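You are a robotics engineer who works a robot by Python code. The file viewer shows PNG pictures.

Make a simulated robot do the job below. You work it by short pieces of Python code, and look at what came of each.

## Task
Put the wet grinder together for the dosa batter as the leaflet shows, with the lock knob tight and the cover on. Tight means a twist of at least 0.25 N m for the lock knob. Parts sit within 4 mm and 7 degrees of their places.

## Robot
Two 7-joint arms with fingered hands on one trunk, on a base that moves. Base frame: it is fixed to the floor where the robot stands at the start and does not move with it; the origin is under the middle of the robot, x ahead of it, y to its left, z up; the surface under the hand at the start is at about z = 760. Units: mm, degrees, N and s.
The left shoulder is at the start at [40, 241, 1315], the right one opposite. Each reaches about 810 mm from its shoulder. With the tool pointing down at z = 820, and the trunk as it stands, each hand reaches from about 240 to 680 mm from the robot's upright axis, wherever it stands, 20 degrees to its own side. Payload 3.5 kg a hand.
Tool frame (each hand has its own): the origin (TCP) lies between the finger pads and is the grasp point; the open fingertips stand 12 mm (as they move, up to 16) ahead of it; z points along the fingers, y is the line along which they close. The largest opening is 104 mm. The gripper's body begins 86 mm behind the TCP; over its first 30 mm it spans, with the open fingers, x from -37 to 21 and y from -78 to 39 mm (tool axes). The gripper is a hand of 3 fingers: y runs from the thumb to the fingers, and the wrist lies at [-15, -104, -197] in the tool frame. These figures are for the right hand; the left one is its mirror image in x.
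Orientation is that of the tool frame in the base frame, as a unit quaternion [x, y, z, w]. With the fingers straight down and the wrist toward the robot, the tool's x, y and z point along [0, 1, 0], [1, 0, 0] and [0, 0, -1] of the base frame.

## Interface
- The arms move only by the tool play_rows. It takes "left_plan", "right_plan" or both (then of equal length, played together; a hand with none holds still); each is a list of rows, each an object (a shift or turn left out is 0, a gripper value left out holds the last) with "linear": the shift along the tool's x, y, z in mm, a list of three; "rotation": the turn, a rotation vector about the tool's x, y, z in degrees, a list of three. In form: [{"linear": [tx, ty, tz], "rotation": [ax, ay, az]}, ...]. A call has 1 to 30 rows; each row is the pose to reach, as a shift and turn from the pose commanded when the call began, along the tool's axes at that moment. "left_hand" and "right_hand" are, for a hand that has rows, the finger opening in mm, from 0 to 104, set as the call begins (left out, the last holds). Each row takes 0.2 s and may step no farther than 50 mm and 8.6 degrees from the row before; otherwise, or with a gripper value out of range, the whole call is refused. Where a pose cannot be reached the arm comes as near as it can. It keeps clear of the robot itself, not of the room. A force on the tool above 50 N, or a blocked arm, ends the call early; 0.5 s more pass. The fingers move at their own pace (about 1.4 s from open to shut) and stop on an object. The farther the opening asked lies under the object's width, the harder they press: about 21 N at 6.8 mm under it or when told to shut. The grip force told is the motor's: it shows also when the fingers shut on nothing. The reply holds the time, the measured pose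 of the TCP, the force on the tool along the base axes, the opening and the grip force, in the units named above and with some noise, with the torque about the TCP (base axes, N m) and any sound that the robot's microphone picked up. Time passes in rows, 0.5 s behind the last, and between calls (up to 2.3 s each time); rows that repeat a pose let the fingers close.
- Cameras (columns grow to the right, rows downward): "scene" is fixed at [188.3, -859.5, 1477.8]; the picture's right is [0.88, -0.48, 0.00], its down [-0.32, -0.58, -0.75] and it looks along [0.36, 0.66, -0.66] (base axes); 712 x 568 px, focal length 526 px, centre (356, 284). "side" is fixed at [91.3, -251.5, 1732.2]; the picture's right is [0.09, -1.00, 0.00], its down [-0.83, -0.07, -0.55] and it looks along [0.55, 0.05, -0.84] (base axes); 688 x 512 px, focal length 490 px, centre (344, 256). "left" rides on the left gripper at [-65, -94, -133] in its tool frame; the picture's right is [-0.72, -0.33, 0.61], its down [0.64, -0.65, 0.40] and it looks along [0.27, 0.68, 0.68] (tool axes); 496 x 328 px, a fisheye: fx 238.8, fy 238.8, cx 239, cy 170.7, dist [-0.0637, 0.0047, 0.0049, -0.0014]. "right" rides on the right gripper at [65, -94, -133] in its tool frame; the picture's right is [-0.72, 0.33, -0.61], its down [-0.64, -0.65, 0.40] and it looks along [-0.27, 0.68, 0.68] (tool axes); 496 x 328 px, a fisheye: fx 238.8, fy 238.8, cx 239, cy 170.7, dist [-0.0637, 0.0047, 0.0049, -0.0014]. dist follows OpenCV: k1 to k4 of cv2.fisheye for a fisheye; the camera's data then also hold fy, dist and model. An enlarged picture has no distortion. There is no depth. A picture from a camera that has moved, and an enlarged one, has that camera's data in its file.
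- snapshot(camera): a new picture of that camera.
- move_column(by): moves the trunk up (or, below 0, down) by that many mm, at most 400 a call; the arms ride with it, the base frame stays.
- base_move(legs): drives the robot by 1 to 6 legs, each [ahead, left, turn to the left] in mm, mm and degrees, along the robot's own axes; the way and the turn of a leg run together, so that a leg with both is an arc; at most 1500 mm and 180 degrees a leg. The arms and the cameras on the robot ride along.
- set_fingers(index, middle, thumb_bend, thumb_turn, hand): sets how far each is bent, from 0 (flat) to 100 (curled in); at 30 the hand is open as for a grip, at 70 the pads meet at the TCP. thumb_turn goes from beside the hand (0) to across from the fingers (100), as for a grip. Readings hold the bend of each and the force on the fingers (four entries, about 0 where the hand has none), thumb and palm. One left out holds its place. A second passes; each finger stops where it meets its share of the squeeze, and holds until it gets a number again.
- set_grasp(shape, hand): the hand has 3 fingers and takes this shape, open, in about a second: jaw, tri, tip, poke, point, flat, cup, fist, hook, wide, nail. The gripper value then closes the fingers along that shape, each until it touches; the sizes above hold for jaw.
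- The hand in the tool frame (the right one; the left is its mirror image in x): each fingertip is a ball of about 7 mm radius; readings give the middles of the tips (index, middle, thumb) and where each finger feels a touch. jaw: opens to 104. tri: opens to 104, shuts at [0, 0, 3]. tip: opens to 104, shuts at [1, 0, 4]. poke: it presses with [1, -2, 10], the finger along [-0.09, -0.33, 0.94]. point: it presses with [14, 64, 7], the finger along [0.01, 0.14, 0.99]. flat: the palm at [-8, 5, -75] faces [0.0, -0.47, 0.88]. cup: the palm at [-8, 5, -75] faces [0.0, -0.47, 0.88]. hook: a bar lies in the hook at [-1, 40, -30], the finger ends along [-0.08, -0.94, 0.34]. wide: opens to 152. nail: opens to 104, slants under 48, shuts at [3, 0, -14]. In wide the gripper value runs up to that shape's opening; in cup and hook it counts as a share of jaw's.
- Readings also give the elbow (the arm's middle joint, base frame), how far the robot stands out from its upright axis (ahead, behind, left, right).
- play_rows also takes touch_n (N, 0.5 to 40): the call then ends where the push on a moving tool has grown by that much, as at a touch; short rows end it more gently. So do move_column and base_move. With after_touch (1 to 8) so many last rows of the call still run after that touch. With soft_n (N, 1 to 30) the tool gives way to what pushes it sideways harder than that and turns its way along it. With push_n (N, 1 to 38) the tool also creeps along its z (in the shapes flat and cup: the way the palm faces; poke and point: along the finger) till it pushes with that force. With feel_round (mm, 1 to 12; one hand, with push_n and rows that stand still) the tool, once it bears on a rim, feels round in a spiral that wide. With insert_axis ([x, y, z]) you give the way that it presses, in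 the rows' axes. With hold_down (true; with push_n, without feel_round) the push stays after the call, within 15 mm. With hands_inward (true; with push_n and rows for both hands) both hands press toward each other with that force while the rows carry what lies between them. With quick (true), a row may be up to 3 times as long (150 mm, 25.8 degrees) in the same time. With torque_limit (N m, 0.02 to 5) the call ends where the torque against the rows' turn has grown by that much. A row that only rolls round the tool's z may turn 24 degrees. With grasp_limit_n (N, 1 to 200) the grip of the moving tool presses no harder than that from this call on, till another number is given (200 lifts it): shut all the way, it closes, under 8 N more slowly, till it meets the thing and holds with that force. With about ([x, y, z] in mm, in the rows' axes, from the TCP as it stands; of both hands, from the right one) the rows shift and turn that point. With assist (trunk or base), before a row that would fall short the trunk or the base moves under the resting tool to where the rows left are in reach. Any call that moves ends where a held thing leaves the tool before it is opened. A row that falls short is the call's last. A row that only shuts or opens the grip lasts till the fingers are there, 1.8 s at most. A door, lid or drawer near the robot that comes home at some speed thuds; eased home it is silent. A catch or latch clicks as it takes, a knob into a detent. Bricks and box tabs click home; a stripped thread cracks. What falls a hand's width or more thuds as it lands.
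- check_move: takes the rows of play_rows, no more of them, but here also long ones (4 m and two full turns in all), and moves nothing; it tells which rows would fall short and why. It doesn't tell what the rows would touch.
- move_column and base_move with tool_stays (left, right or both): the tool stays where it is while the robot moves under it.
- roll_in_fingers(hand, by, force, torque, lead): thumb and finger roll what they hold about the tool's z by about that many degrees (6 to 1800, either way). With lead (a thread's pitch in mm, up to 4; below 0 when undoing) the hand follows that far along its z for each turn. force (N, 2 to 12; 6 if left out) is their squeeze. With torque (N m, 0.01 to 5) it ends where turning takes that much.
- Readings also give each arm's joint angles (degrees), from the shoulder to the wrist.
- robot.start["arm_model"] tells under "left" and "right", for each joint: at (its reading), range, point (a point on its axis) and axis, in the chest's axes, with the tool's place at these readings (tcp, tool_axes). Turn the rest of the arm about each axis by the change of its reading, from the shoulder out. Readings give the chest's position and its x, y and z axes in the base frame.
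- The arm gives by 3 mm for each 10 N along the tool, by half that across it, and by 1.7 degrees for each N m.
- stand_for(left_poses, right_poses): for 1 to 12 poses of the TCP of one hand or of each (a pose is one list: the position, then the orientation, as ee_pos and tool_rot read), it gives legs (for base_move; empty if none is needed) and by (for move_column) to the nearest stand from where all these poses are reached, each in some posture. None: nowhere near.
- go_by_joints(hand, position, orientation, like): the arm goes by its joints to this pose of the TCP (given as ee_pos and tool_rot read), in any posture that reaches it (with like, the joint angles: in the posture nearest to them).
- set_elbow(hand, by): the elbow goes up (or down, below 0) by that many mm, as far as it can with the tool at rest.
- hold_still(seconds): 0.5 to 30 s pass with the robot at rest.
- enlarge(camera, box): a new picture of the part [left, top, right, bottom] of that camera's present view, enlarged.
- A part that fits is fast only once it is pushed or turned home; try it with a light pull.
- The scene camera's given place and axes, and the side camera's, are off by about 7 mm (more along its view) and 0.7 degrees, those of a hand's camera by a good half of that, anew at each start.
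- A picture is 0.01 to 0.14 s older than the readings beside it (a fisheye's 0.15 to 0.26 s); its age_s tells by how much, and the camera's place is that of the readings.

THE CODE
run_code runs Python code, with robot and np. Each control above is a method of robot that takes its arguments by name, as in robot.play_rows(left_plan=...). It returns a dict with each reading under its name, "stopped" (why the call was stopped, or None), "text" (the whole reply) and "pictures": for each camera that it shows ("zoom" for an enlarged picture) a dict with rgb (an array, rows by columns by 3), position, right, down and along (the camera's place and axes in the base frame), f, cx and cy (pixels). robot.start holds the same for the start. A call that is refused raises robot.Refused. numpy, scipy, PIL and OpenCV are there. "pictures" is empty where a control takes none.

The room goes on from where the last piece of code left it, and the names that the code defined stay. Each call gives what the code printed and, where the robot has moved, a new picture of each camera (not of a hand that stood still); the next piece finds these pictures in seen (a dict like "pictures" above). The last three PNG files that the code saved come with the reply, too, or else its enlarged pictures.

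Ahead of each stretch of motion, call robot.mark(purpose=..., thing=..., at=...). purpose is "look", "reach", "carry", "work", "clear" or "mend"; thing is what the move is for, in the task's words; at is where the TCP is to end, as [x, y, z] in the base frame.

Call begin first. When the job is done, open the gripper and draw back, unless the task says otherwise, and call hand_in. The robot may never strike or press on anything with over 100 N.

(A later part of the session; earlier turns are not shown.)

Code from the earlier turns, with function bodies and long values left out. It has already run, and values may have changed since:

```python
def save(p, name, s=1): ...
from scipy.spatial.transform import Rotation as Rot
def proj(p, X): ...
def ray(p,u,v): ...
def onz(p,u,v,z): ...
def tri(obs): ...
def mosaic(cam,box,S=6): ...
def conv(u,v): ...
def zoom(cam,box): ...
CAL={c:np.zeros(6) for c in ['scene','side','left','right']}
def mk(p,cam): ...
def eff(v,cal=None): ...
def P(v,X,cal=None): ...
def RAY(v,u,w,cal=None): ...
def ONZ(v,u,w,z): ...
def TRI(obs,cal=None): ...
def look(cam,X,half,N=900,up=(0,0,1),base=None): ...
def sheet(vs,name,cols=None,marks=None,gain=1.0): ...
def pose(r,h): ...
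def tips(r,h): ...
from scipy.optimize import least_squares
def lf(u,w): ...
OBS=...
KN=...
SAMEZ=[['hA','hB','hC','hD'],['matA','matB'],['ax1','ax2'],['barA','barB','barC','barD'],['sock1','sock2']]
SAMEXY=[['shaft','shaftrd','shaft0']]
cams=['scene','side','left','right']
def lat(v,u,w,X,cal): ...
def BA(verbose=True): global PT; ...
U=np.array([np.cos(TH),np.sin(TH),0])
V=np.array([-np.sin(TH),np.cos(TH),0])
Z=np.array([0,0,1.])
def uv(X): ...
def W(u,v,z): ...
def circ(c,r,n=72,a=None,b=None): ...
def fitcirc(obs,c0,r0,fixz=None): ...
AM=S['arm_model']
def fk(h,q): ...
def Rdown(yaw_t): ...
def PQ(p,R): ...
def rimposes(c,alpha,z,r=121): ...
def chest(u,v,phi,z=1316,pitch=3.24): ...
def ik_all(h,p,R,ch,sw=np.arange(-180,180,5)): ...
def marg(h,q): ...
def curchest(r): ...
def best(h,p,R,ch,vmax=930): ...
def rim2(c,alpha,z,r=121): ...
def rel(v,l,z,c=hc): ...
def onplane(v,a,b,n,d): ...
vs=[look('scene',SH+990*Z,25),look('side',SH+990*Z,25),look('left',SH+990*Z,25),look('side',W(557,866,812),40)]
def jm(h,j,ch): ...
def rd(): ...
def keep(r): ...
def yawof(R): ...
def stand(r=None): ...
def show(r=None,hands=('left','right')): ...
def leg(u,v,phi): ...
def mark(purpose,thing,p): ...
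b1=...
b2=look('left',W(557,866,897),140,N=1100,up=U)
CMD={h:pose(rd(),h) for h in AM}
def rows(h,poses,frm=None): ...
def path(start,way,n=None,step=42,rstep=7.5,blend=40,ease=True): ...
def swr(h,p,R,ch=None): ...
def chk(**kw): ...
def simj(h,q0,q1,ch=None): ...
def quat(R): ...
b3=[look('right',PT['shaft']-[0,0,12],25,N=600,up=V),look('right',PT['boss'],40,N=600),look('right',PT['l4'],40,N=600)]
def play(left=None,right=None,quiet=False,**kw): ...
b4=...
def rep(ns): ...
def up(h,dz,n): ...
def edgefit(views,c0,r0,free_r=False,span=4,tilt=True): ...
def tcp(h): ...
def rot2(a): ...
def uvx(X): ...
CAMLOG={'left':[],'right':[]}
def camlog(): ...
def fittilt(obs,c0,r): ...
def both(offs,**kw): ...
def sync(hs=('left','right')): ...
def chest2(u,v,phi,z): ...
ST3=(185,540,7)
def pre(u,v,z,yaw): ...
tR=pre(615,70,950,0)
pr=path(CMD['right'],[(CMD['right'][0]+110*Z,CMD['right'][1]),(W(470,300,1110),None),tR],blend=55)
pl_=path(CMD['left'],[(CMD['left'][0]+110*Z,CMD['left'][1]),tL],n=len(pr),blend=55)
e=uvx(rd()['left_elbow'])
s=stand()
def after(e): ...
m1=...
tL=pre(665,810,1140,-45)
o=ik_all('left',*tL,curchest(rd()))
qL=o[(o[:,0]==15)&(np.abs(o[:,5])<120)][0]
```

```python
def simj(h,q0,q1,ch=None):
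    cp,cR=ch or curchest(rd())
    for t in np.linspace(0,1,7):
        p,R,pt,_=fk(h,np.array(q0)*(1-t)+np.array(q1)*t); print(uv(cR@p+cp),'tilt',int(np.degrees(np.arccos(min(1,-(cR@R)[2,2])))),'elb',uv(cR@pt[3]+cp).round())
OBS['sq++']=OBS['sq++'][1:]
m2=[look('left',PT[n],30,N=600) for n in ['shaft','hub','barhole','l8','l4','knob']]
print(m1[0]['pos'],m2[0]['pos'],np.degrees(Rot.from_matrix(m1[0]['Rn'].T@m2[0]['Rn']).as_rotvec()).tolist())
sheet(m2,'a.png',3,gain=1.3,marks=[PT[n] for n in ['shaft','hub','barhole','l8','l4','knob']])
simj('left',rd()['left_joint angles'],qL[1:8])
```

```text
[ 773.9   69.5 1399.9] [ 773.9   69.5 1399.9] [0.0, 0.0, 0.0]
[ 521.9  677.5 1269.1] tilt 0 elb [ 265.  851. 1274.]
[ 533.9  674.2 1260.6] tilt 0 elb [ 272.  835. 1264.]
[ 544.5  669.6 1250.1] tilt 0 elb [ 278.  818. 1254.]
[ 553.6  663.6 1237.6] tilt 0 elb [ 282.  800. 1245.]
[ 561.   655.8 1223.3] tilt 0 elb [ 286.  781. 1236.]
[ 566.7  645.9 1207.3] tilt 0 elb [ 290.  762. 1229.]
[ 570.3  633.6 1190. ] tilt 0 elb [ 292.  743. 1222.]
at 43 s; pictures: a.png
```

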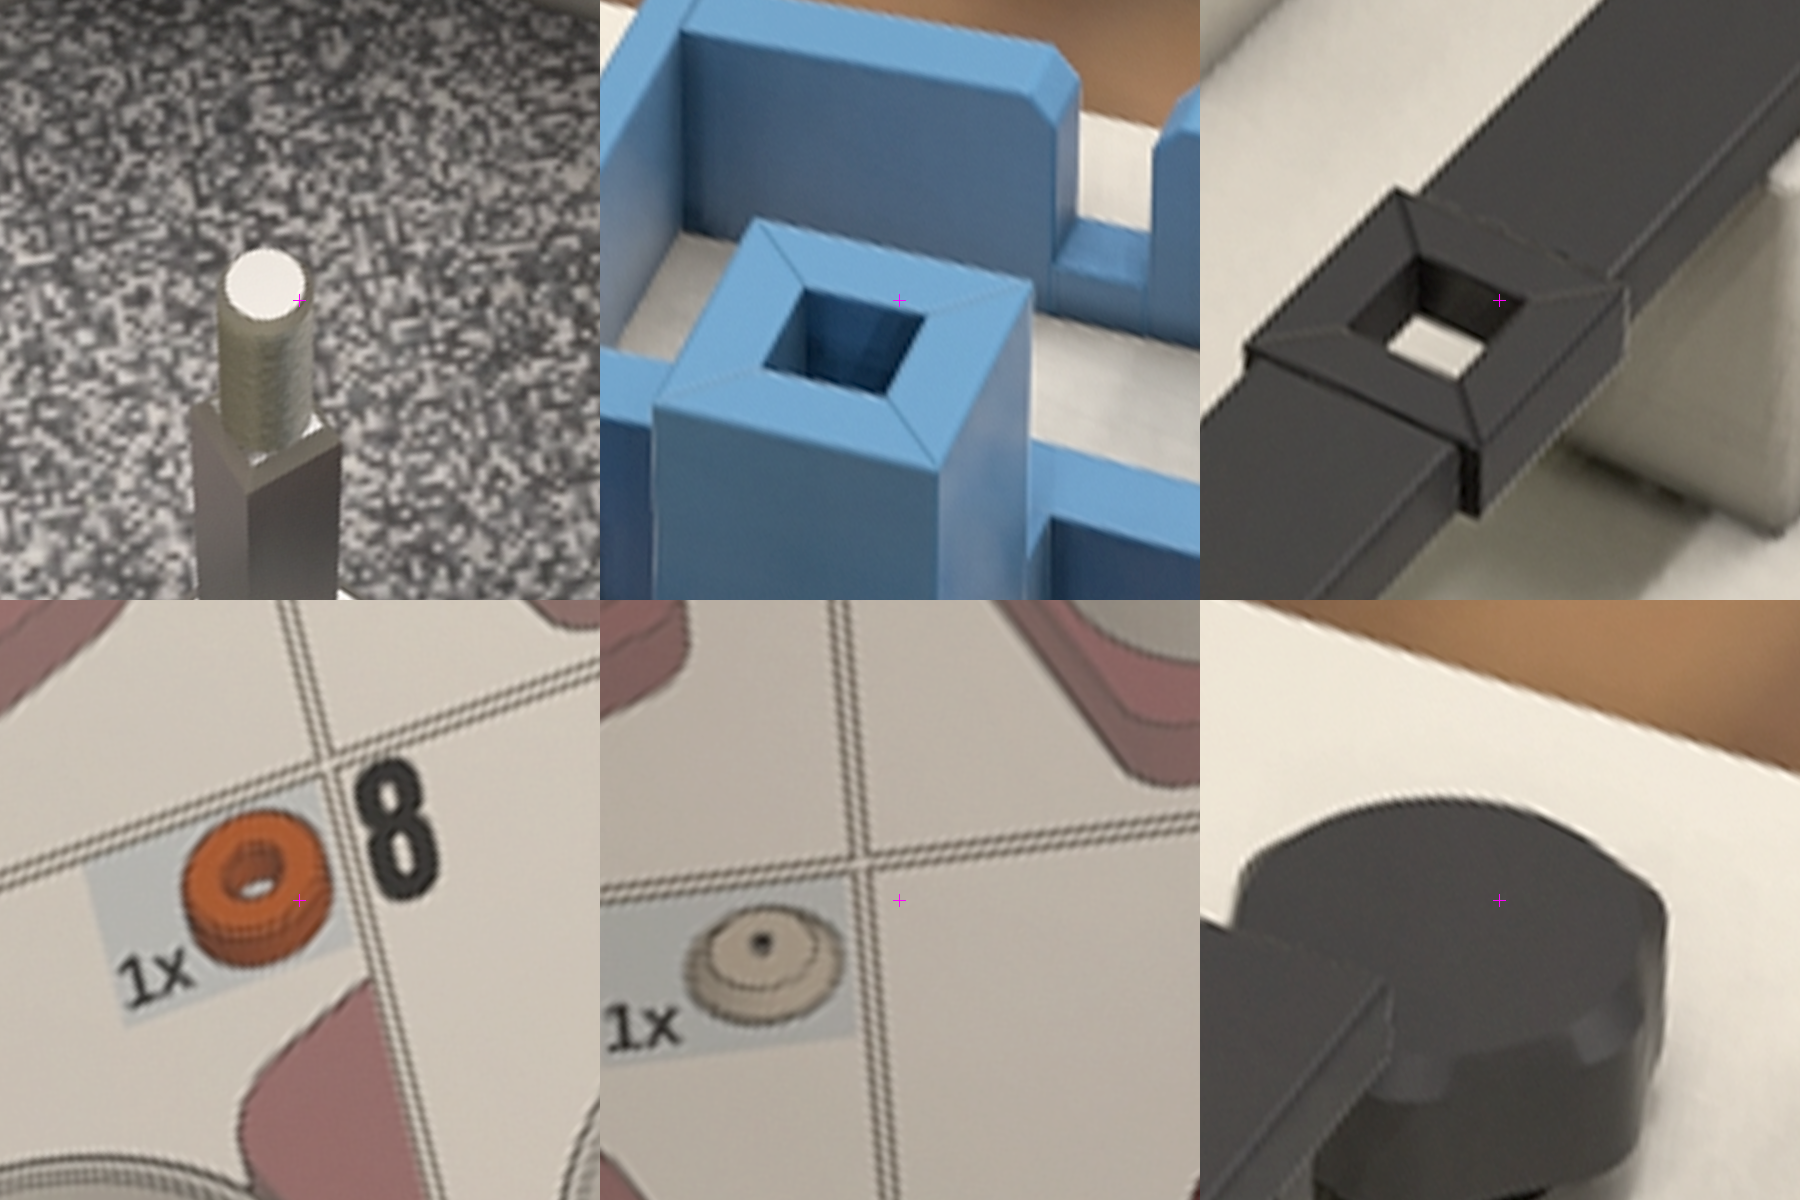

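```python
for n in OBS: OBS[n]=[o for o in OBS[n] if not any(o[0] is m for m in m1)]
BA(False)
mark('clear','drum',tL[0])
show(keep(robot.go_by_joints(hand='left',position=[float(x) for x in tL[0]],orientation=quat(tL[1]),like=[float(x) for x in qL[1:8]])),['left'])
e=after(rd()['left_elbow']); print(e)
if e[1]<935:
    mark('reach','roller holder',W(620.5,66.5,826))
    show(keep(robot.base_move(legs=[leg(*ST3)]))); camlog(); sync(); print(rd()['stands out'])
    tg=W(620,66,985); o=ik_all('right',tg,Rdown(0),curchest(rd()))
    for sw in (20,40):
        q=o[(o[:,0]==sw)&(np.abs(o[:,5])<120)&(o[:,2]<90)][0,1:8]; print(q); simj('right',rd()['right_joint angles'],q)
```

```text
t 44.8 stopped: None | stand [ 62.5 420.6   0.4] chest z 1431.9 pitch 1.0 chest uv [ 69.5 421.2]
  left [ 570.4  633.4 1188.8] yaw -51.5 zaxis [ 0.1 -0.1] F [-1.1 -0.1 -0.5] T [0.02, 0.01, -0.02] w 45.7 g 0.1 q [40, 17, -6, 94, 47, -101, -32] elb [ 292.  745. 1225.]
[375.8 888.4]
t 46.9 stopped: None | stand [185.9 544.1   7.1] chest z 1430.7 pitch 0.9 chest uv [190.6 543.4]
  left [ 662.8  810.8 1190.5] yaw -45.0 zaxis [-0.1  0.1] F [0.1 0.1 0.9] T [0.02, -0.04, -0.03] w 45.7 g 0.2 q [40, 17, -6, 94, 47, -101, -31] elb [ 374.  894. 1225.]
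  right [ 617.3   73.  1157.9] yaw 0.3 zaxis [0.  0.5] F [ 0.1  0.4 -0.2] T [-0.0, 0.01, 0.03] w 51.6 g 0.0 q [41, 102, -63, 111, 72, -32, 31] elb [ 263.    7. 1466.]
[565.0, 240.0, 384.0, 605.0]
[ -0.2  20.8  36.6  90.1  35.  -68.6 -29.1]
[ 618.4   73.9 1158.7] tilt 0 elb [ 262.    7. 1468.]
[ 686.4  132.4 1169.9] tilt 7 elb [ 309.   12. 1418.]
[ 734.3  172.4 1182.9] tilt 14 elb [ 338.   30. 1359.]
[ 760.6  178.2 1184.2] tilt 18 elb [ 348.   57. 1298.]
[ 759.3  149.1 1155.8] tilt 18 elb [ 339.   93. 1241.]
[ 717.1  102.  1086.8] tilt 12 elb [ 313.  136. 1191.]
[620.   66.  985.1] tilt 0 elb [ 273.  187. 1154.]
[ -8.   32.5  25.5  90.1  43.1 -59.3 -16.5]
[ 618.4   73.9 1158.7] tilt 0 elb [ 262.    7. 1468.]
[ 671.8  123.1 1156.3] tilt 4 elb [ 303.   11. 1425.]
[ 709.6  159.9 1152.3] tilt 8 elb [ 327.   23. 1373.]
[ 730.4  172.1 1140.5] tilt 11 elb [ 333.   42. 1317.]
[ 729.7  155.  1111.7] tilt 11 elb [ 321.   67. 1264.]
[ 697.2  114.5 1058.9] tilt 7 elb [ 292.   98. 1217.]
[620.   66.  985.1] tilt 0 elb [ 248.  135. 1182.]
at 47 s; pictures: scene, right, left, side
```

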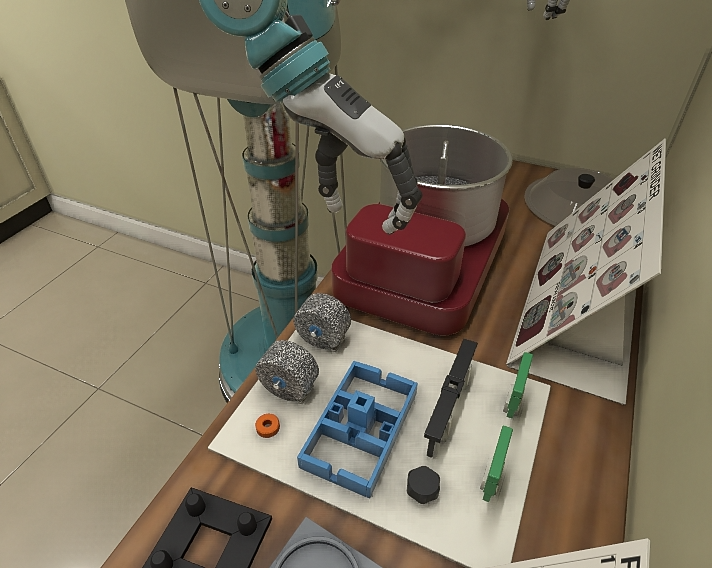

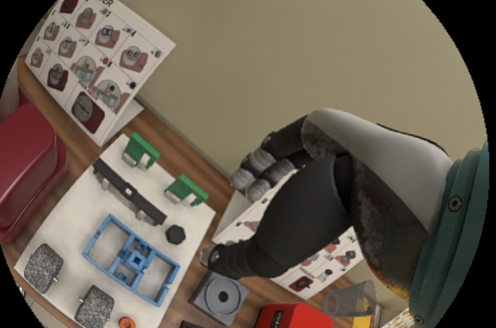

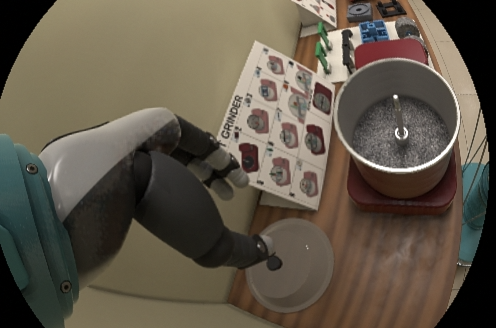

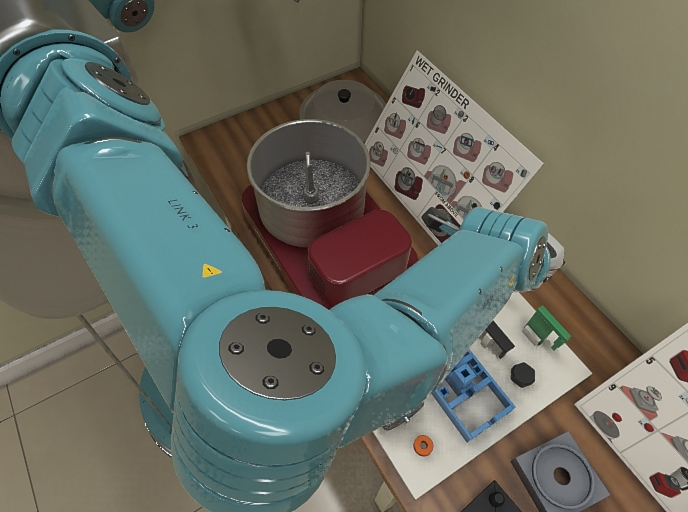

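```python
tg=W(620.5,66.5,900); o=ik_all('right',tg,Rdown(0),curchest(rd()))
q=o[(o[:,0]==25)&(np.abs(o[:,5])<120)&(o[:,2]<90)][0,1:8]; print(q); simj('right',rd()['right_joint angles'],q)
show(keep(robot.go_by_joints(hand='right',position=[float(x) for x in tg],orientation=quat(Rdown(0)),like=[float(x) for x in q])),['right'])
CMD['right']=(tg,Rdown(0))
```

```text
[  0.3  21.9  30.4  72.3  39.8 -51.6 -35.5]
[ 618.4   73.9 1158.7] tilt 0 elb [ 262.    7. 1468.]
[ 693.9  115.6 1167.5] tilt 8 elb [ 308.   12. 1418.]
[ 748.1  142.5 1171.7] tilt 15 elb [ 338.   29. 1360.]
[ 777.3  141.  1157.2] tilt 19 elb [ 348.   56. 1300.]
[ 774.   113.6 1107.9] tilt 18 elb [ 340.   92. 1242.]
[ 725.5   79.3 1017.8] tilt 12 elb [ 315.  135. 1193.]
[620.5  66.5 900. ] tilt 0 elb [ 277.  185. 1156.]
t 50.1 stopped: None | stand [186.1 544.2   7.1] chest z 1432.0 pitch 1.0 chest uv [191.2 542.6]
  right [620.6  66.2 899.5] yaw 0.1 zaxis [ 0.1 -0.1] F [-0.3  0.3 -0.8] T [-0.01, -0.01, 0.02] w 51.6 g 0.0 q [0, 22, 30, 72, 40, -51, -35] elb [ 277.  185. 1156.]
at 50 s; pictures: scene, right, side
```

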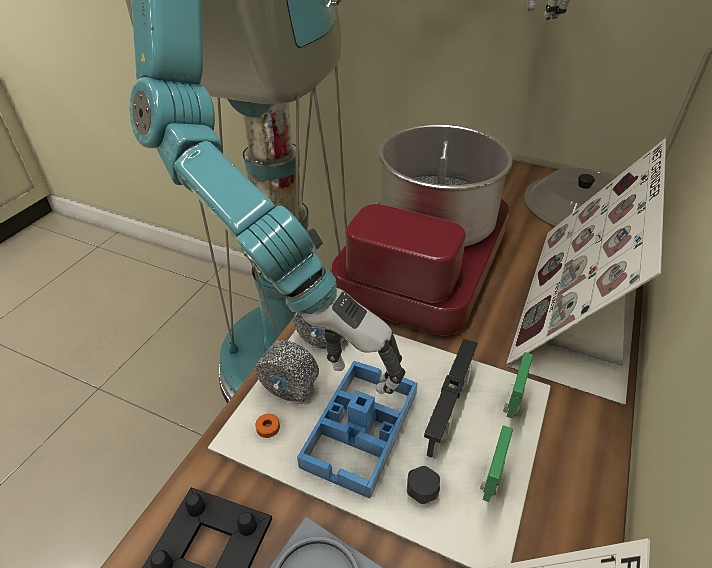

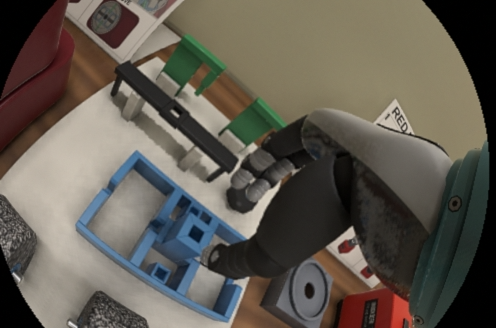

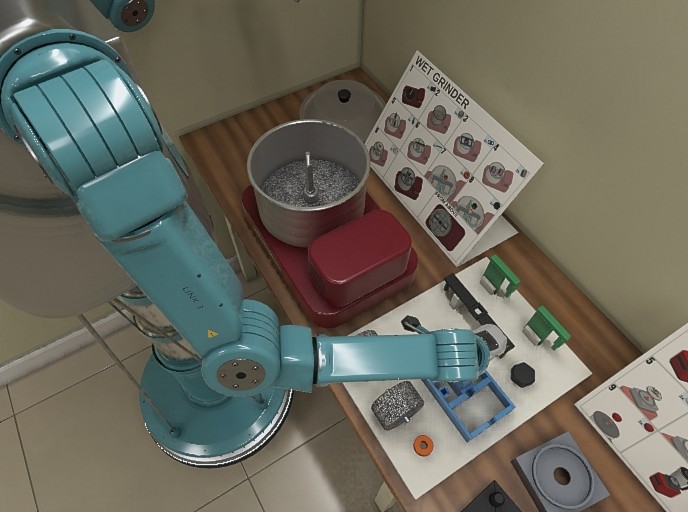

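```python
camlog()
n1=['hub','barhole','sock1','barA','matB','hA']
m3=[look('right',PT[n],25,N=600) for n in n1]
sheet(m3,'a.png',3,gain=1.3,marks=[PT[n] for n in PT])
n2=['shaft','hub','barhole','l8','l4','cknob']
m4=[look('left',PT[n]-(12*Z if n=='shaft' else 0),25,N=600) for n in n2]
sheet(m4,'b.png',3,gain=1.3,marks=[PT[n] for n in PT if 'air' not in n])
```

```text
at 50 s; pictures: a.png, b.png
```

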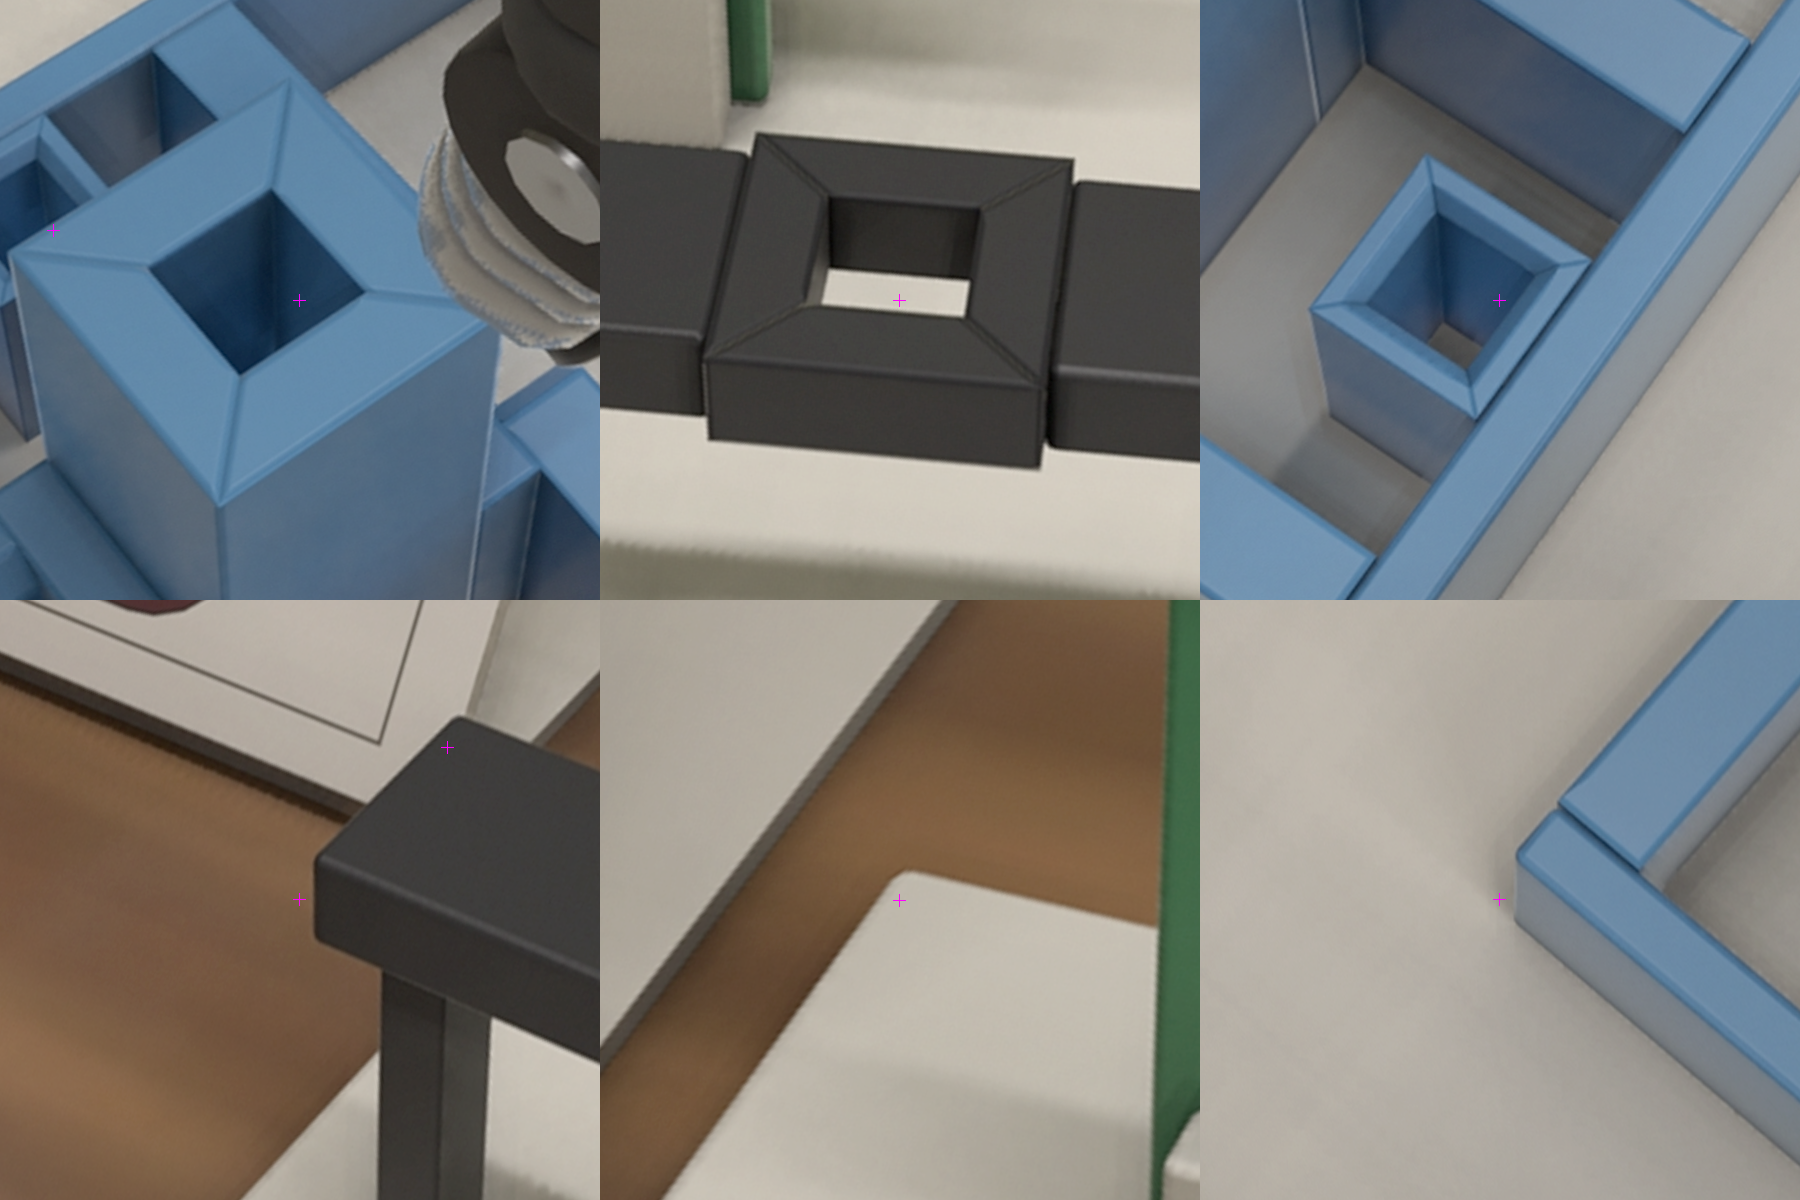

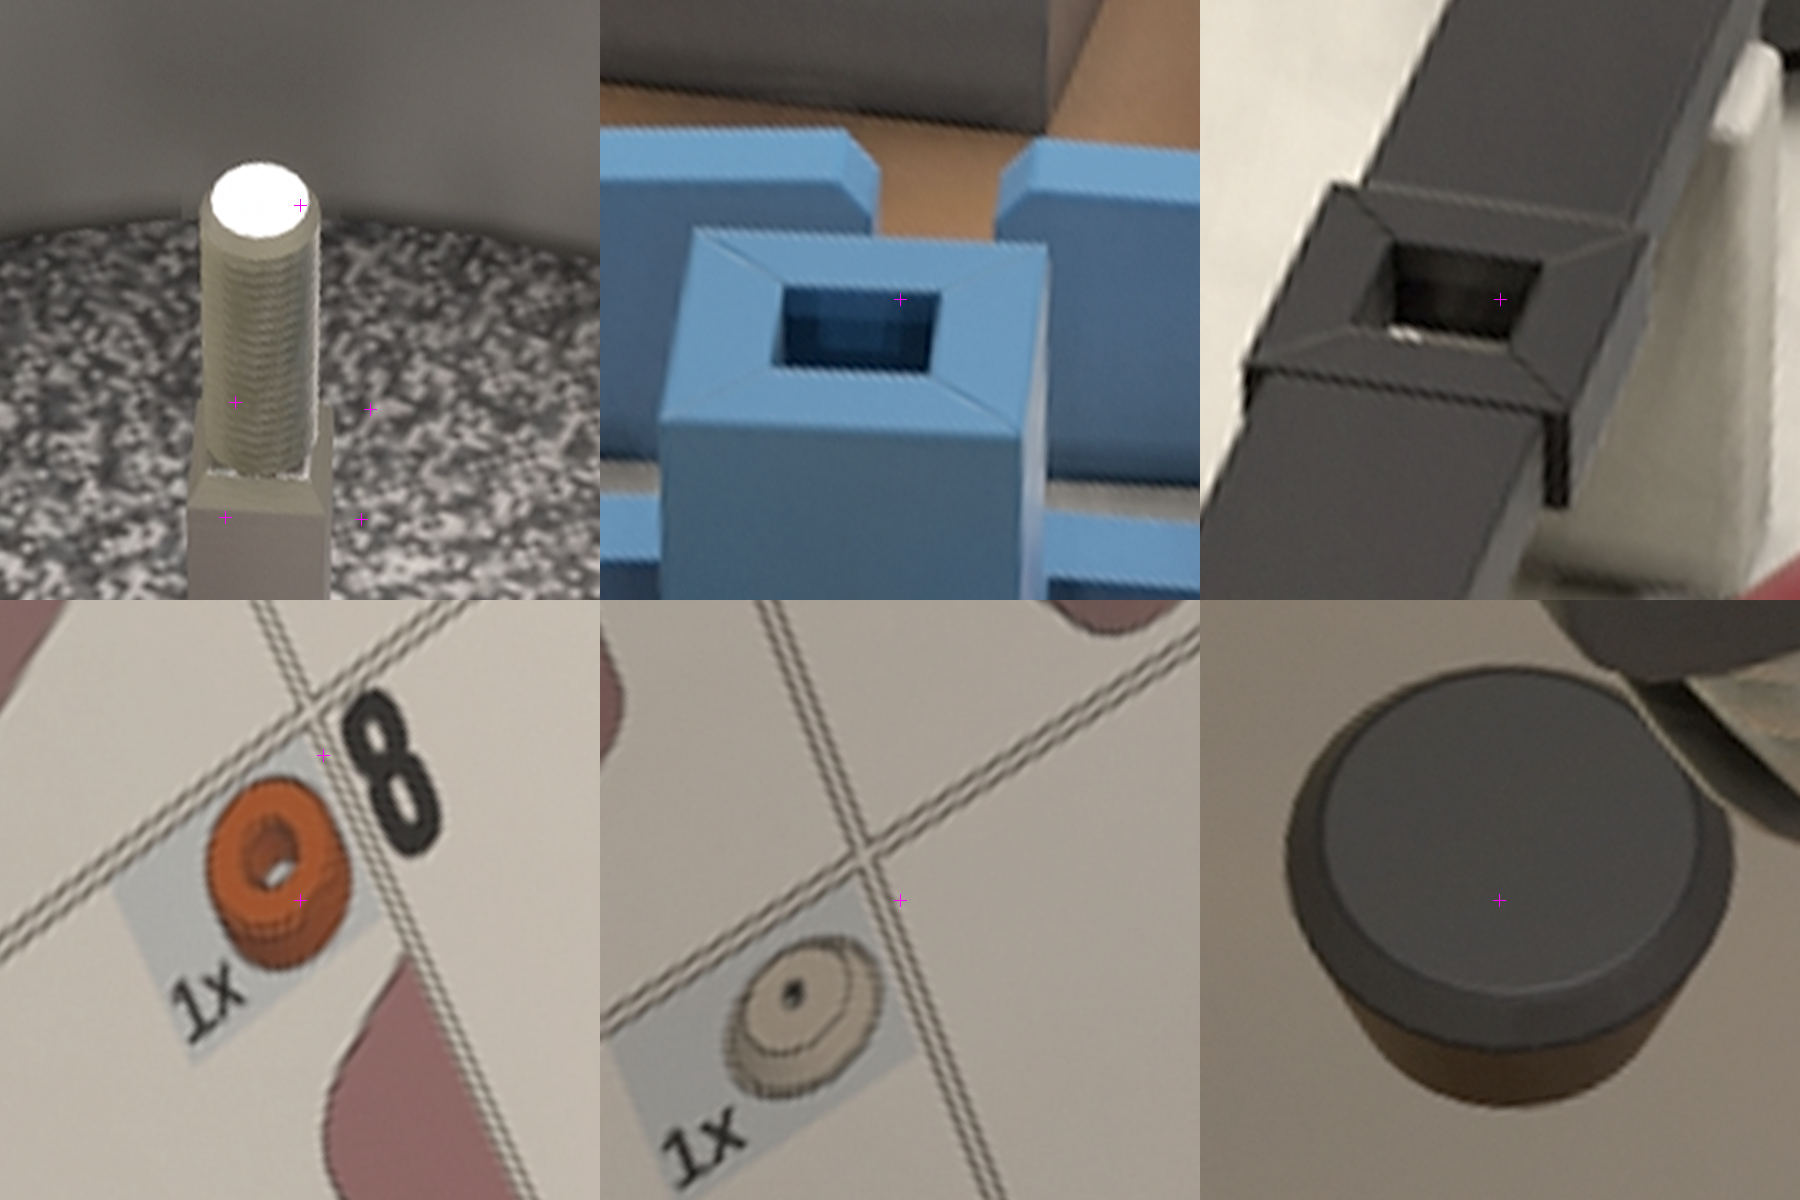

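```python
STC={i:np.zeros(3) for i in range(4)}; CUR=3
def tag(vs_,i):
    for v in vs_: v['st']=i
for n in OBS:
    for v,_,_ in OBS[n]:
        if v['cam'] in('left','right') and 'st' not in v: v['st']=0
tag(b1+b3+b4+[b2],1); tag([o[0] for n in('bossair','bossair2') for o in OBS[n] if o[0]['cam'] in('left','right')]+m1+m2,2); tag(m3+m4,3)
C0=W(570,400,0)
def stT(s):
    R=Rot.from_rotvec([0,0,s[2]/1000]).as_matrix(); return R, C0-R@C0+s[0]*U+s[1]*V
def eff(v,cal=None,stc=None):
    c=(cal or CAL)[v['cam']]
    o,R=v['pos']+v['Rn']@c[3:], v['Rn']@Rot.from_rotvec(c[:3]).as_matrix()@v['Q']
    if v['cam'] in('left','right'):
        A,t=stT((stc or STC)[v.setdefault('st',CUR)]); o,R=A@o+t,A@R
    return o,R
OBS['shaft']+=[(m2[0],266,284),(m4[0],260,199)]; OBS['sq-+']+=[(m2[0],247,491),(m4[0],329,514)]; OBS['sq++']+=[(m4[0],187,508)]
OBS['hub']+=[(m1[1],288,290),(m2[1],245,341),(m3[0],257,281),(m4[1],257,329)]
OBS['barhole']+=[(m1[2],296,283),(m2[2],239,316),(m3[1],294,256),(m4[2],253,292)]
OBS['washer'].append((m1[3],286,283)); OBS['knob'].append((m1[4],291,297)); OBS['ax2'].append((m1[5],293,284))
OBS['l8']+=[(m2[3],257,288),(m4[3],279,272)]; OBS['l4']+=[(m2[4],259,263),(m4[4],265,258)]; OBS['cknob'].append((m4[5],310,232))
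OBS['sock1'].append((m3[2],250,287)); OBS['barA'].append((m3[3],316,260)); OBS['barB'].append((m3[3],459,113)); OBS['matB'].append((m3[4],303,267)); OBS['hA'].append((m3[5],314,255))
KN=[(*x,0) for x in KN if len(x)==4]
def BA(verbose=False):
    global PT
    names=list(OBS); X0=np.array([TRI(OBS[n])[0] for n in names]); fs=[i for i in STC if i!=CUR]; nS=3*len(fs)
    x0=np.concatenate([np.concatenate([CAL[c]*[1000,1000,1000,1,1,1] for c in cams]),np.concatenate([STC[i] for i in fs]),X0.ravel()])
    def un(x):
        st={i:x[24+3*j:27+3*j] for j,i in enumerate(fs)}; st[CUR]=np.zeros(3)
        return {c:x[6*i:6*i+6]*[.001,.001,.001,1,1,1] for i,c in enumerate(cams)},st,dict(zip(names,x[24+nS:].reshape(-1,3)))
    memo={}
    def res(x):
        cal,st,X=un(x); r=[]; key=x[:24+nS].tobytes()
        if key not in memo:
            if len(memo)>60: memo.clear()
            memo[key]={}
        cache=memo[key]
        def L(v,u,w,Xp):
            if id(v) not in cache: cache[id(v)]=eff(v,cal,st)
            o,R=cache[id(v)]; d=(Xp-o)@R
            return np.array([d[0]-d[2]*(u-v['cx'])/v['f'], d[1]-d[2]*(w-v['cy'])/v['f']])
        for n in names:
            for v,u,w in OBS[n]: r+=list(L(v,u,w,X[n])/0.45)
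        for v,u,w,Xk,si in KN:
            A,t=stT(st[si]); r+=list(L(v,u,w,A@Xk+t)/1.0)
        for g in SAMEZ:
            z=np.array([X[n][2] for n in g]); r+=list((z-z.mean())/0.2)
        for g in SAMEXY:
            z=np.array([X[n][:2] for n in g]); r+=list(((z-z.mean(0))/0.2).ravel())
        for i in range(1,len(st)): r+=list((st[i]-st[i-1])/[4,4,6])
        for c in cams:
            s=1.2 if c in('scene','side') else .55
            r+=list(cal[c][:3]/np.radians(.5*s))+list(cal[c][3:]/(np.array([4,4,8])*s))
        return np.array(r)
    o=least_squares(res,x0,loss='soft_l1',f_scale=1.5)
    cal,st,PT=un(o.x); CAL.update(cal); STC.update(st); print('cost',round(o.cost,1),{i:STC[i].round(1).tolist() for i in STC})
BA(); rep(['shaft','hub','barhole','washer','knob','ax1','ax2','boss','cknob','l4','l8','sq++','sq--','sq-+','sq+-','bossair','bossair2','matB','hA','hB','hC','hD','shaftrd','shaft0'])
tr3=tips(rd(),'right'); T3=[look('scene',tcp('right'),60),look('left',tcp('right'),60)]; sheet(T3,'a.png',marks=list(tr3),gain=1.3)
```

```text
cost 144.0 {0: [-0.8, 0.5, -0.1], 1: [1.8, 1.3, 1.2], 2: [-0.3, -1.2, -0.5], 3: [0.0, 0.0, 0.0]}
scene [-0.51, -0.04, -0.0] [ 5.4  0.9 11.6]
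side [-0.62, 0.39, -0.39] [ 0.9  2.4 -3.4]
left [0.24, -0.57, -0.13] [-0.   6.9  0.9]
right [0.23, 0.18, 0.21] [-0.5  3.   5.2]
shaft [ 571.7  565.4 1005.4] [0.1, 0.1, 0.3, 0.6, 0.5, 2.6, 1.2, 0.0]
hub [621.   62.9 838.7] [0.2, 0.1, 0.3, 0.9, 2.0, 0.5, 1.1]
barhole [731.4 154.  830.8] [0.1, 0.5, 0.6, 2.1, 0.8, 1.2]
washer [490.9   4.9 783. ] [0.4, 0.2, 0.3, 0.6]
knob [738.5   9.  795.4] [0.1, 0.9, 0.8]
ax1 [483.3 170.2 813.9] [0.2, 0.3, 0.2]
ax2 [483.   49.6 813.9] [0.4, 0.5, 0.3, 0.8]
boss [557.1 868.8 809.5] [0.3, 1.5, 0.6, 0.2, 0.3]
cknob [842.  860.  837.7] [0.4, 0.0, 1.3, 0.5, 2.4, 1.6, 0.7]
l4 [841.5 595.5 848.3] [0.1, 0.6, 0.6, 0.9, 0.6, 1.2, 0.3, 1.3, 0.2]
l8 [881.6 404.3 915.8] [0.2, 0.4, 0.2, 0.6, 1.3, 1.1]
sq++ [577.7 571.5 971.3] [0.2, 0.3, 0.1]
sq-- [565.8 559.4 971.3] [0.1, 0.1, 0.2, 0.7, 0.4]
sq-+ [566.  571.5 971.3] [0.3, 0.2, 0.1, 1.2, 0.6]
sq+- [577.5 559.4 971.3] [0.0, 0.2, 0.2, 0.4]
bossair [ 564.8  566.7 1078.5] [1.6, 1.1, 1.0]
bossair2 [ 567.2  565.2 1033.5] [0.5, 0.2, 0.6]
matB [871.3 268.2 769.1] [0.7, 0.4, 0.4, 0.3, 0.5]
hA [565.  158.2 797.8] [0.2, 0.4, 0.2, 0.5]
hB [676.  159.2 797.8] [0.3, 0.2, 0.5]
hC [677.5 -32.5 797.8] [0.1, 0.1]
hD [565.7 -33.2 797.7] [0.2, 1.4, 0.6]
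shaftrd [571.7 565.4 891. ] [0.1, 0.4, 0.2]
shaft0 [571.7 565.5 842.8] [0.3, 0.4, 0.3]
at 50 s; pictures: a.png
```

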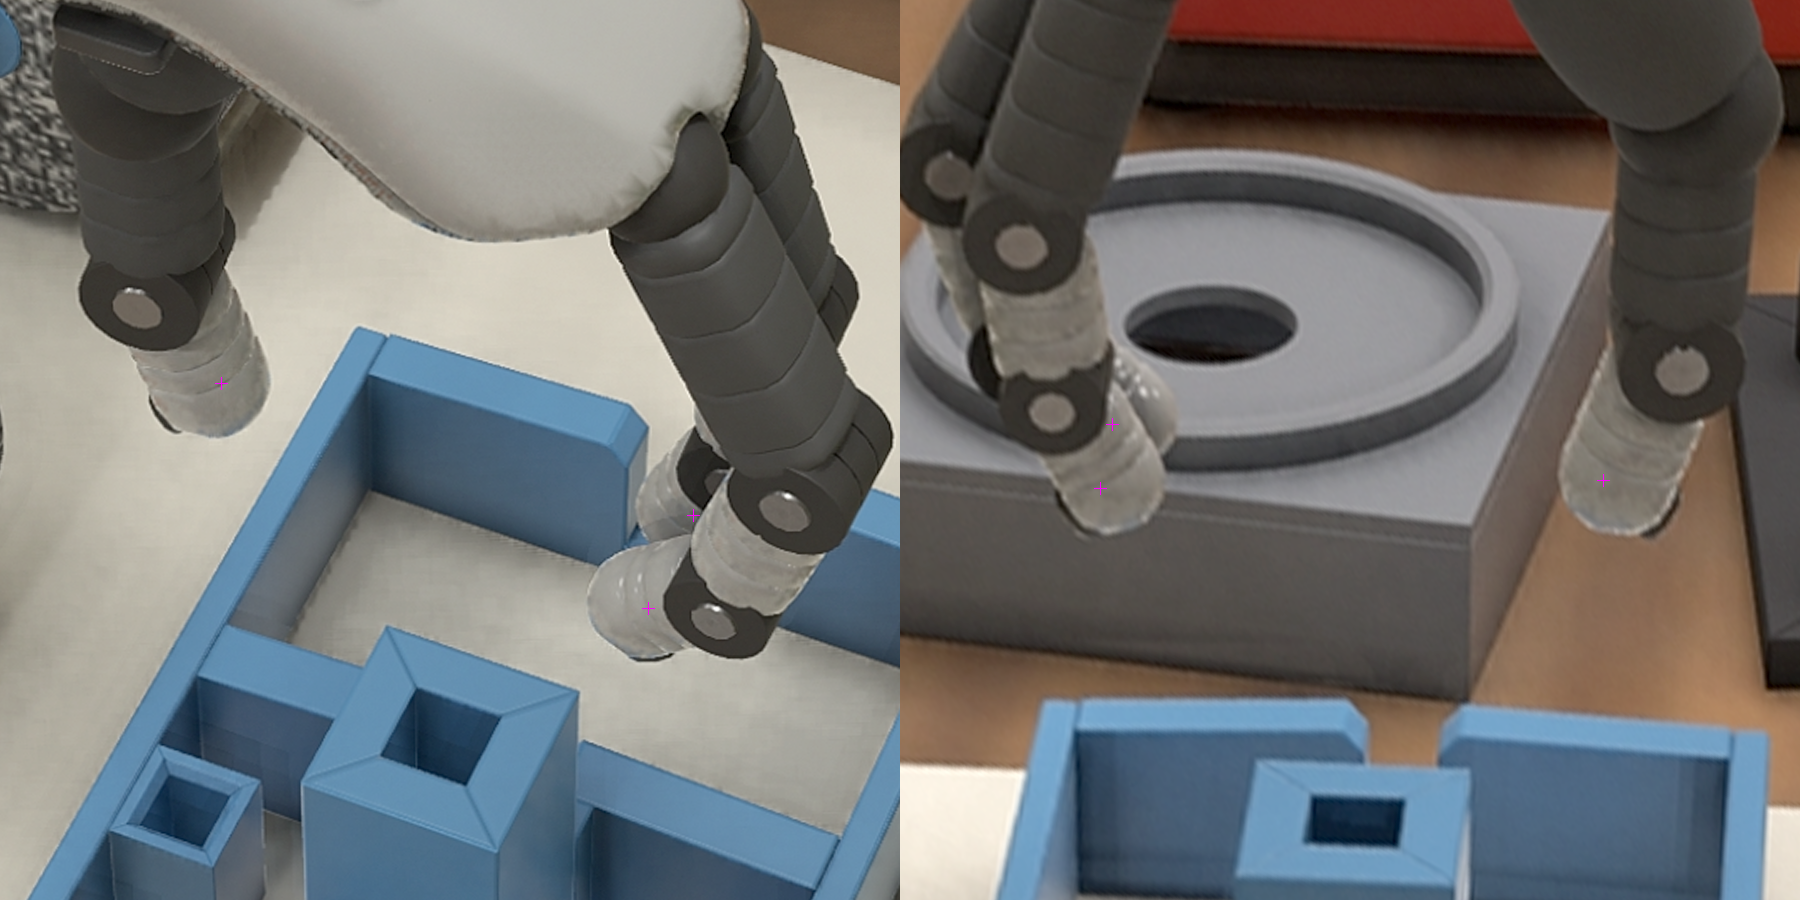

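```python
print([x[0].round(1).tolist() for x in CAMLOG['left']],[x[0].round(1).tolist() for x in CAMLOG['right']])
VO={}
def vkey(v): return (v['cam'],)+tuple(v['pos'].round(1).tolist())
def eff(v,cal=None,vo=None):
    c=(cal or CAL)[v['cam']]
    o,R=v['pos']+v['Rn']@c[3:], v['Rn']@Rot.from_rotvec(c[:3]).as_matrix()@v['Q']
    if v['cam'] in('left','right'):
        x=(VO if vo is None else vo).get(vkey(v))
        if x is not None: o,R=o+x[3:],Rot.from_rotvec(x[:3]/1000).as_matrix()@R
    return o,R
KN+=[(T3[0],216,383,tr3[2],3),(T3[0],641,605,tr3[1],3),(T3[1],712,481,tr3[2],3),(T3[1],213,483,tr3[0],3)]
def BA(sp=1.0,sr=2.0):
    global PT
    names=list(OBS); X0=np.array([TRI(OBS[n])[0] for n in names])
    fs=sorted({vkey(v) for n in names for v,_,_ in OBS[n] if v['cam'] in('left','right')}); nS=6*len(fs)
    x0=np.concatenate([np.concatenate([CAL[c]*[1000,1000,1000,1,1,1] for c in cams]),np.concatenate([VO.get(i,np.zeros(6)) for i in fs]),X0.ravel()])
    def un(x):
        return {c:x[6*i:6*i+6]*[.001,.001,.001,1,1,1] for i,c in enumerate(cams)},{i:x[24+6*j:30+6*j] for j,i in enumerate(fs)},dict(zip(names,x[24+nS:].reshape(-1,3)))
    memo={}
    def res(x):
        cal,st,X=un(x); r=[]; key=x[:24+nS].tobytes()
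        if key not in memo:
            if len(memo)>300: memo.clear()
            memo[key]={}
        cache=memo[key]
        def L(v,u,w,Xp):
            if id(v) not in cache: cache[id(v)]=eff(v,cal,st)
            o,R=cache[id(v)]; d=(Xp-o)@R
            return np.array([d[0]-d[2]*(u-v['cx'])/v['f'], d[1]-d[2]*(w-v['cy'])/v['f']])
        for n in names:
            for v,u,w in OBS[n]: r+=list(L(v,u,w,X[n])/0.4)
        for v,u,w,Xk,si in KN: r+=list(L(v,u,w,Xk)/1.2)
        for g in SAMEZ:
            z=np.array([X[n][2] for n in g]); r+=list((z-z.mean())/0.2)
        for g in SAMEXY:
            z=np.array([X[n][:2] for n in g]); r+=list(((z-z.mean(0))/0.2).ravel())
        for i in fs: r+=list(st[i][:3]/sr)+list(st[i][3:]/sp)
        for c in cams:
            s=1.2 if c in('scene','side') else .55
            r+=list(cal[c][:3]/np.radians(.5*s))+list(cal[c][3:]/(np.array([4,4,8])*s))
        return np.array(r)
    o=least_squares(res,x0,loss='soft_l1',f_scale=2,max_nfev=15)
    cal,st,PT=un(o.x); CAL.update(cal); VO.update(st); print('cost',round(o.cost,1))
BA()
for k_ in VO: print(k_[0],uv(np.array(k_[1:])),'rot',np.degrees(VO[k_][:3]/1000).round(2).tolist(),'shift',uv(VO[k_][3:]))
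rep(['shaft','hub','barhole','washer','knob','ax1','ax2','boss','cknob','l4','sq++','sq--','matB','hA','hB','hC','hD','shaftrd','shaft0'])
```

```text
[[-64.5, -93.9, -131.9], [-64.2, -95.6, -131.9], [-65.1, -96.2, -132.3], [-65.5, -95.6, -133.3], [-64.6, -93.0, -131.7], [-65.9, -94.7, -131.5]] [[63.4, -95.7, -134.2], [64.6, -95.8, -133.3], [66.6, -95.0, -134.2], [64.2, -94.7, -133.3], [65.9, -94.3, -133.6], [65.0, -94.2, -132.0]]
cost 83.6
left [ 289.9  370.1 1275.6] rot [0.1, -0.07, -0.02] shift [-1.1 -0.7 -0.5]
left [ 406.8  662.  1399.9] rot [-0.02, 0.1, -0.07] shift [-0.9 -0.7  0.1]
left [ 611.7  512.6 1237.3] rot [-0.06, -0.02, -0.01] shift [ 1.1 -0.1 -0.1]
left [ 609.3  516.9 1281.7] rot [0.04, 0.02, 0.01] shift [-0.9  0.1  0.2]
left [ 590.1  711.1 1276.1] rot [0.06, -0.05, 0.05] shift [ 0.5  1.3 -0.4]
left [ 551.4  832.4 1322.7] rot [0.06, 0.01, 0.07] shift [ 0.1  0.2 -0.3]
left [ 615.9  832.8 1057.8] rot [-0.02, -0.02, -0.0] shift [ 0.2 -0.1  0.6]
right [ 353.   -20.5 1291.4] rot [-0.05, -0.05, -0.01] shift [ 0.3 -0.   0.4]
right [ 456.9   -0.9 1275.9] rot [0.05, 0.02, -0.04] shift [-0.1  0.4 -0.3]
right [ 526.1  131.3 1031.2] rot [0.01, 0.0, 0.02] shift [-1.3 -0.6  0. ]
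right [ 561.1  305.4 1276.6] rot [-0.0, 0.05, 0.02] shift [1.3 1.9 0. ]
right [ 345.1  572.6 1238.7] rot [-0.01, 0.03, -0.03] shift [-0.1 -0.6 -0.1]
right [ 340.6  576.4 1282.9] rot [0.02, -0.01, 0.02] shift [-0.1  0.4 -0.2]
right [ 450.   595.4 1267.6] rot [-0.08, -0.06, -0.01] shift [-0.3 -0.2  0.4]
right [ 347.8  778.5 1057.4] rot [0.0, 0.03, 0.03] shift [ 0.7 -0.6 -0.5]
scene [-0.47, -0.09, -0.0] [ 6.8  1.5 12.8]
side [-0.66, 0.29, -0.41] [ 3.4  1.5 -2.2]
left [0.19, -0.58, -0.15] [0.1 5.8 1.1]
right [0.06, 0.1, 0.02] [-0.   0.9  6.8]
shaft [ 572.1  565.1 1005.3] [0.1, 0.3, 0.4, 0.2, 0.2, 0.5, 0.1, 0.1]
hub [621.7  63.1 839.3] [0.2, 0.1, 0.3, 0.1, 0.1, 0.1, 0.0]
barhole [731.8 154.1 831.1] [0.2, 0.6, 0.1, 0.2, 0.1, 0.3]
washer [492.    5.2 783.8] [0.1, 0.5, 0.3, 0.2]
knob [739.1   9.7 795.9] [0.3, 0.6, 0.2]
ax1 [484.2 170.  814.5] [0.2, 0.2, 0.1]
ax2 [484.2  49.9 814.6] [0.2, 0.2, 0.3, 0.0]
boss [557.  867.9 809.3] [0.1, 0.3, 0.0, 0.2, 0.0]
cknob [841.7 859.7 837.7] [0.4, 0.3, 0.8, 0.5, 0.4, 0.1, 0.3]
l4 [841.3 595.3 848. ] [0.1, 0.4, 0.8, 0.4, 0.1, 0.2, 0.1, 0.2, 0.4]
sq++ [578.1 570.9 971.2] [0.0, 0.1, 0.0]
sq-- [566.2 559.  971.4] [0.1, 0.2, 0.2, 0.2, 0.0]
matB [871.4 268.4 768.3] [0.2, 0.5, 0.1, 0.2, 0.2]
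hA [565.5 158.  798.3] [0.3, 0.2, 0.2, 0.3]
hB [676.4 159.2 798.2] [0.3, 0.1, 0.3]
hC [678.1 -32.1 798.2] [0.1, 0.1]
hD [566.5 -32.8 798.2] [0.2, 1.3, 0.8]
shaftrd [572.  565.1 891. ] [0.2, 0.4, 0.1]
shaft0 [572.  565.3 842.8] [0.3, 0.3, 0.4]
at 50 s; pictures: none, as the robot has not moved
```

```python
SH=PT['shaft']*[1,1,0]
g=(W(621.7,65.0,828.5),Rdown(0.4))
play(right=path(CMD['right'],[g],n=5))
play(right=[g],right_hand=0)
r=rd(); print({k:r[k] for k in r if 'right_finger' in k})
mark('carry','roller holder',SH+W(0,2,950))
hov=(SH+W(0,2,1005.3+15+60),Rdown(0))
for mu in (660,700):
    pr=path(CMD['right'],[(g[0]+70*Z,g[1]),(W(mu,280,1075),None),(W(mu-60,470,1090),None),hov],blend=90); print(len(pr),end=' '); chk(right=pr)
vh=[look('scene',PT['hub']-25*Z,110),look('right',PT['hub']-25*Z,100)]
HM={n:PT[n].copy() for n in ['hA','hB','hC','hD','hub','sock1','sock2']}
sheet(vh,'a.png',marks=list(HM.values()),gain=1.2)
```

```text
t 51.5 stopped: None | stand [186.  544.2   7.1] chest z 1432.0 pitch 1.0 chest uv [191.1 542.7]
  right [621.7  64.8 828. ] yaw 0.1 zaxis [ 0.2 -0.2] F [ 0.3 -0.3  0. ] T [0.01, 0.01, 0.0] w 51.6 g 0.0 q [8, 23, 27, 48, 50, -37, -52] elb [ 313.  187. 1164.]
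  >> right joints allow a turn about the tool's z of: [100.0, -20.0]
t 53.4 stopped: None | stand [186.  544.2   7.1] chest z 1432.0 pitch 1.0 chest uv [191.1 542.5]
  right [621.3  65.  827.8] yaw 0.1 zaxis [ 0.2 -0.2] F [0.5 0.9 0.8] T [0.0, -0.05, -0.03] w 24.2 g 20.6 q [8, 23, 27, 48, 50, -37, -52] elb [ 312.  188. 1163.]
  >> right joints allow a turn about the tool's z of: [100.0, -20.0]
{'right_finger forces': [12.9, 6.3, 0.1, 0.1, 19.0, 0.1], 'right_fingertips': [[6.8, 18.0, 4.3], [-10.6, 18.6, 3.7], [0.1, -21.1, 3.6]]}
17 every row is in reach
18 every row is in reach
at 53 s; pictures: scene, right, side, a.png
```

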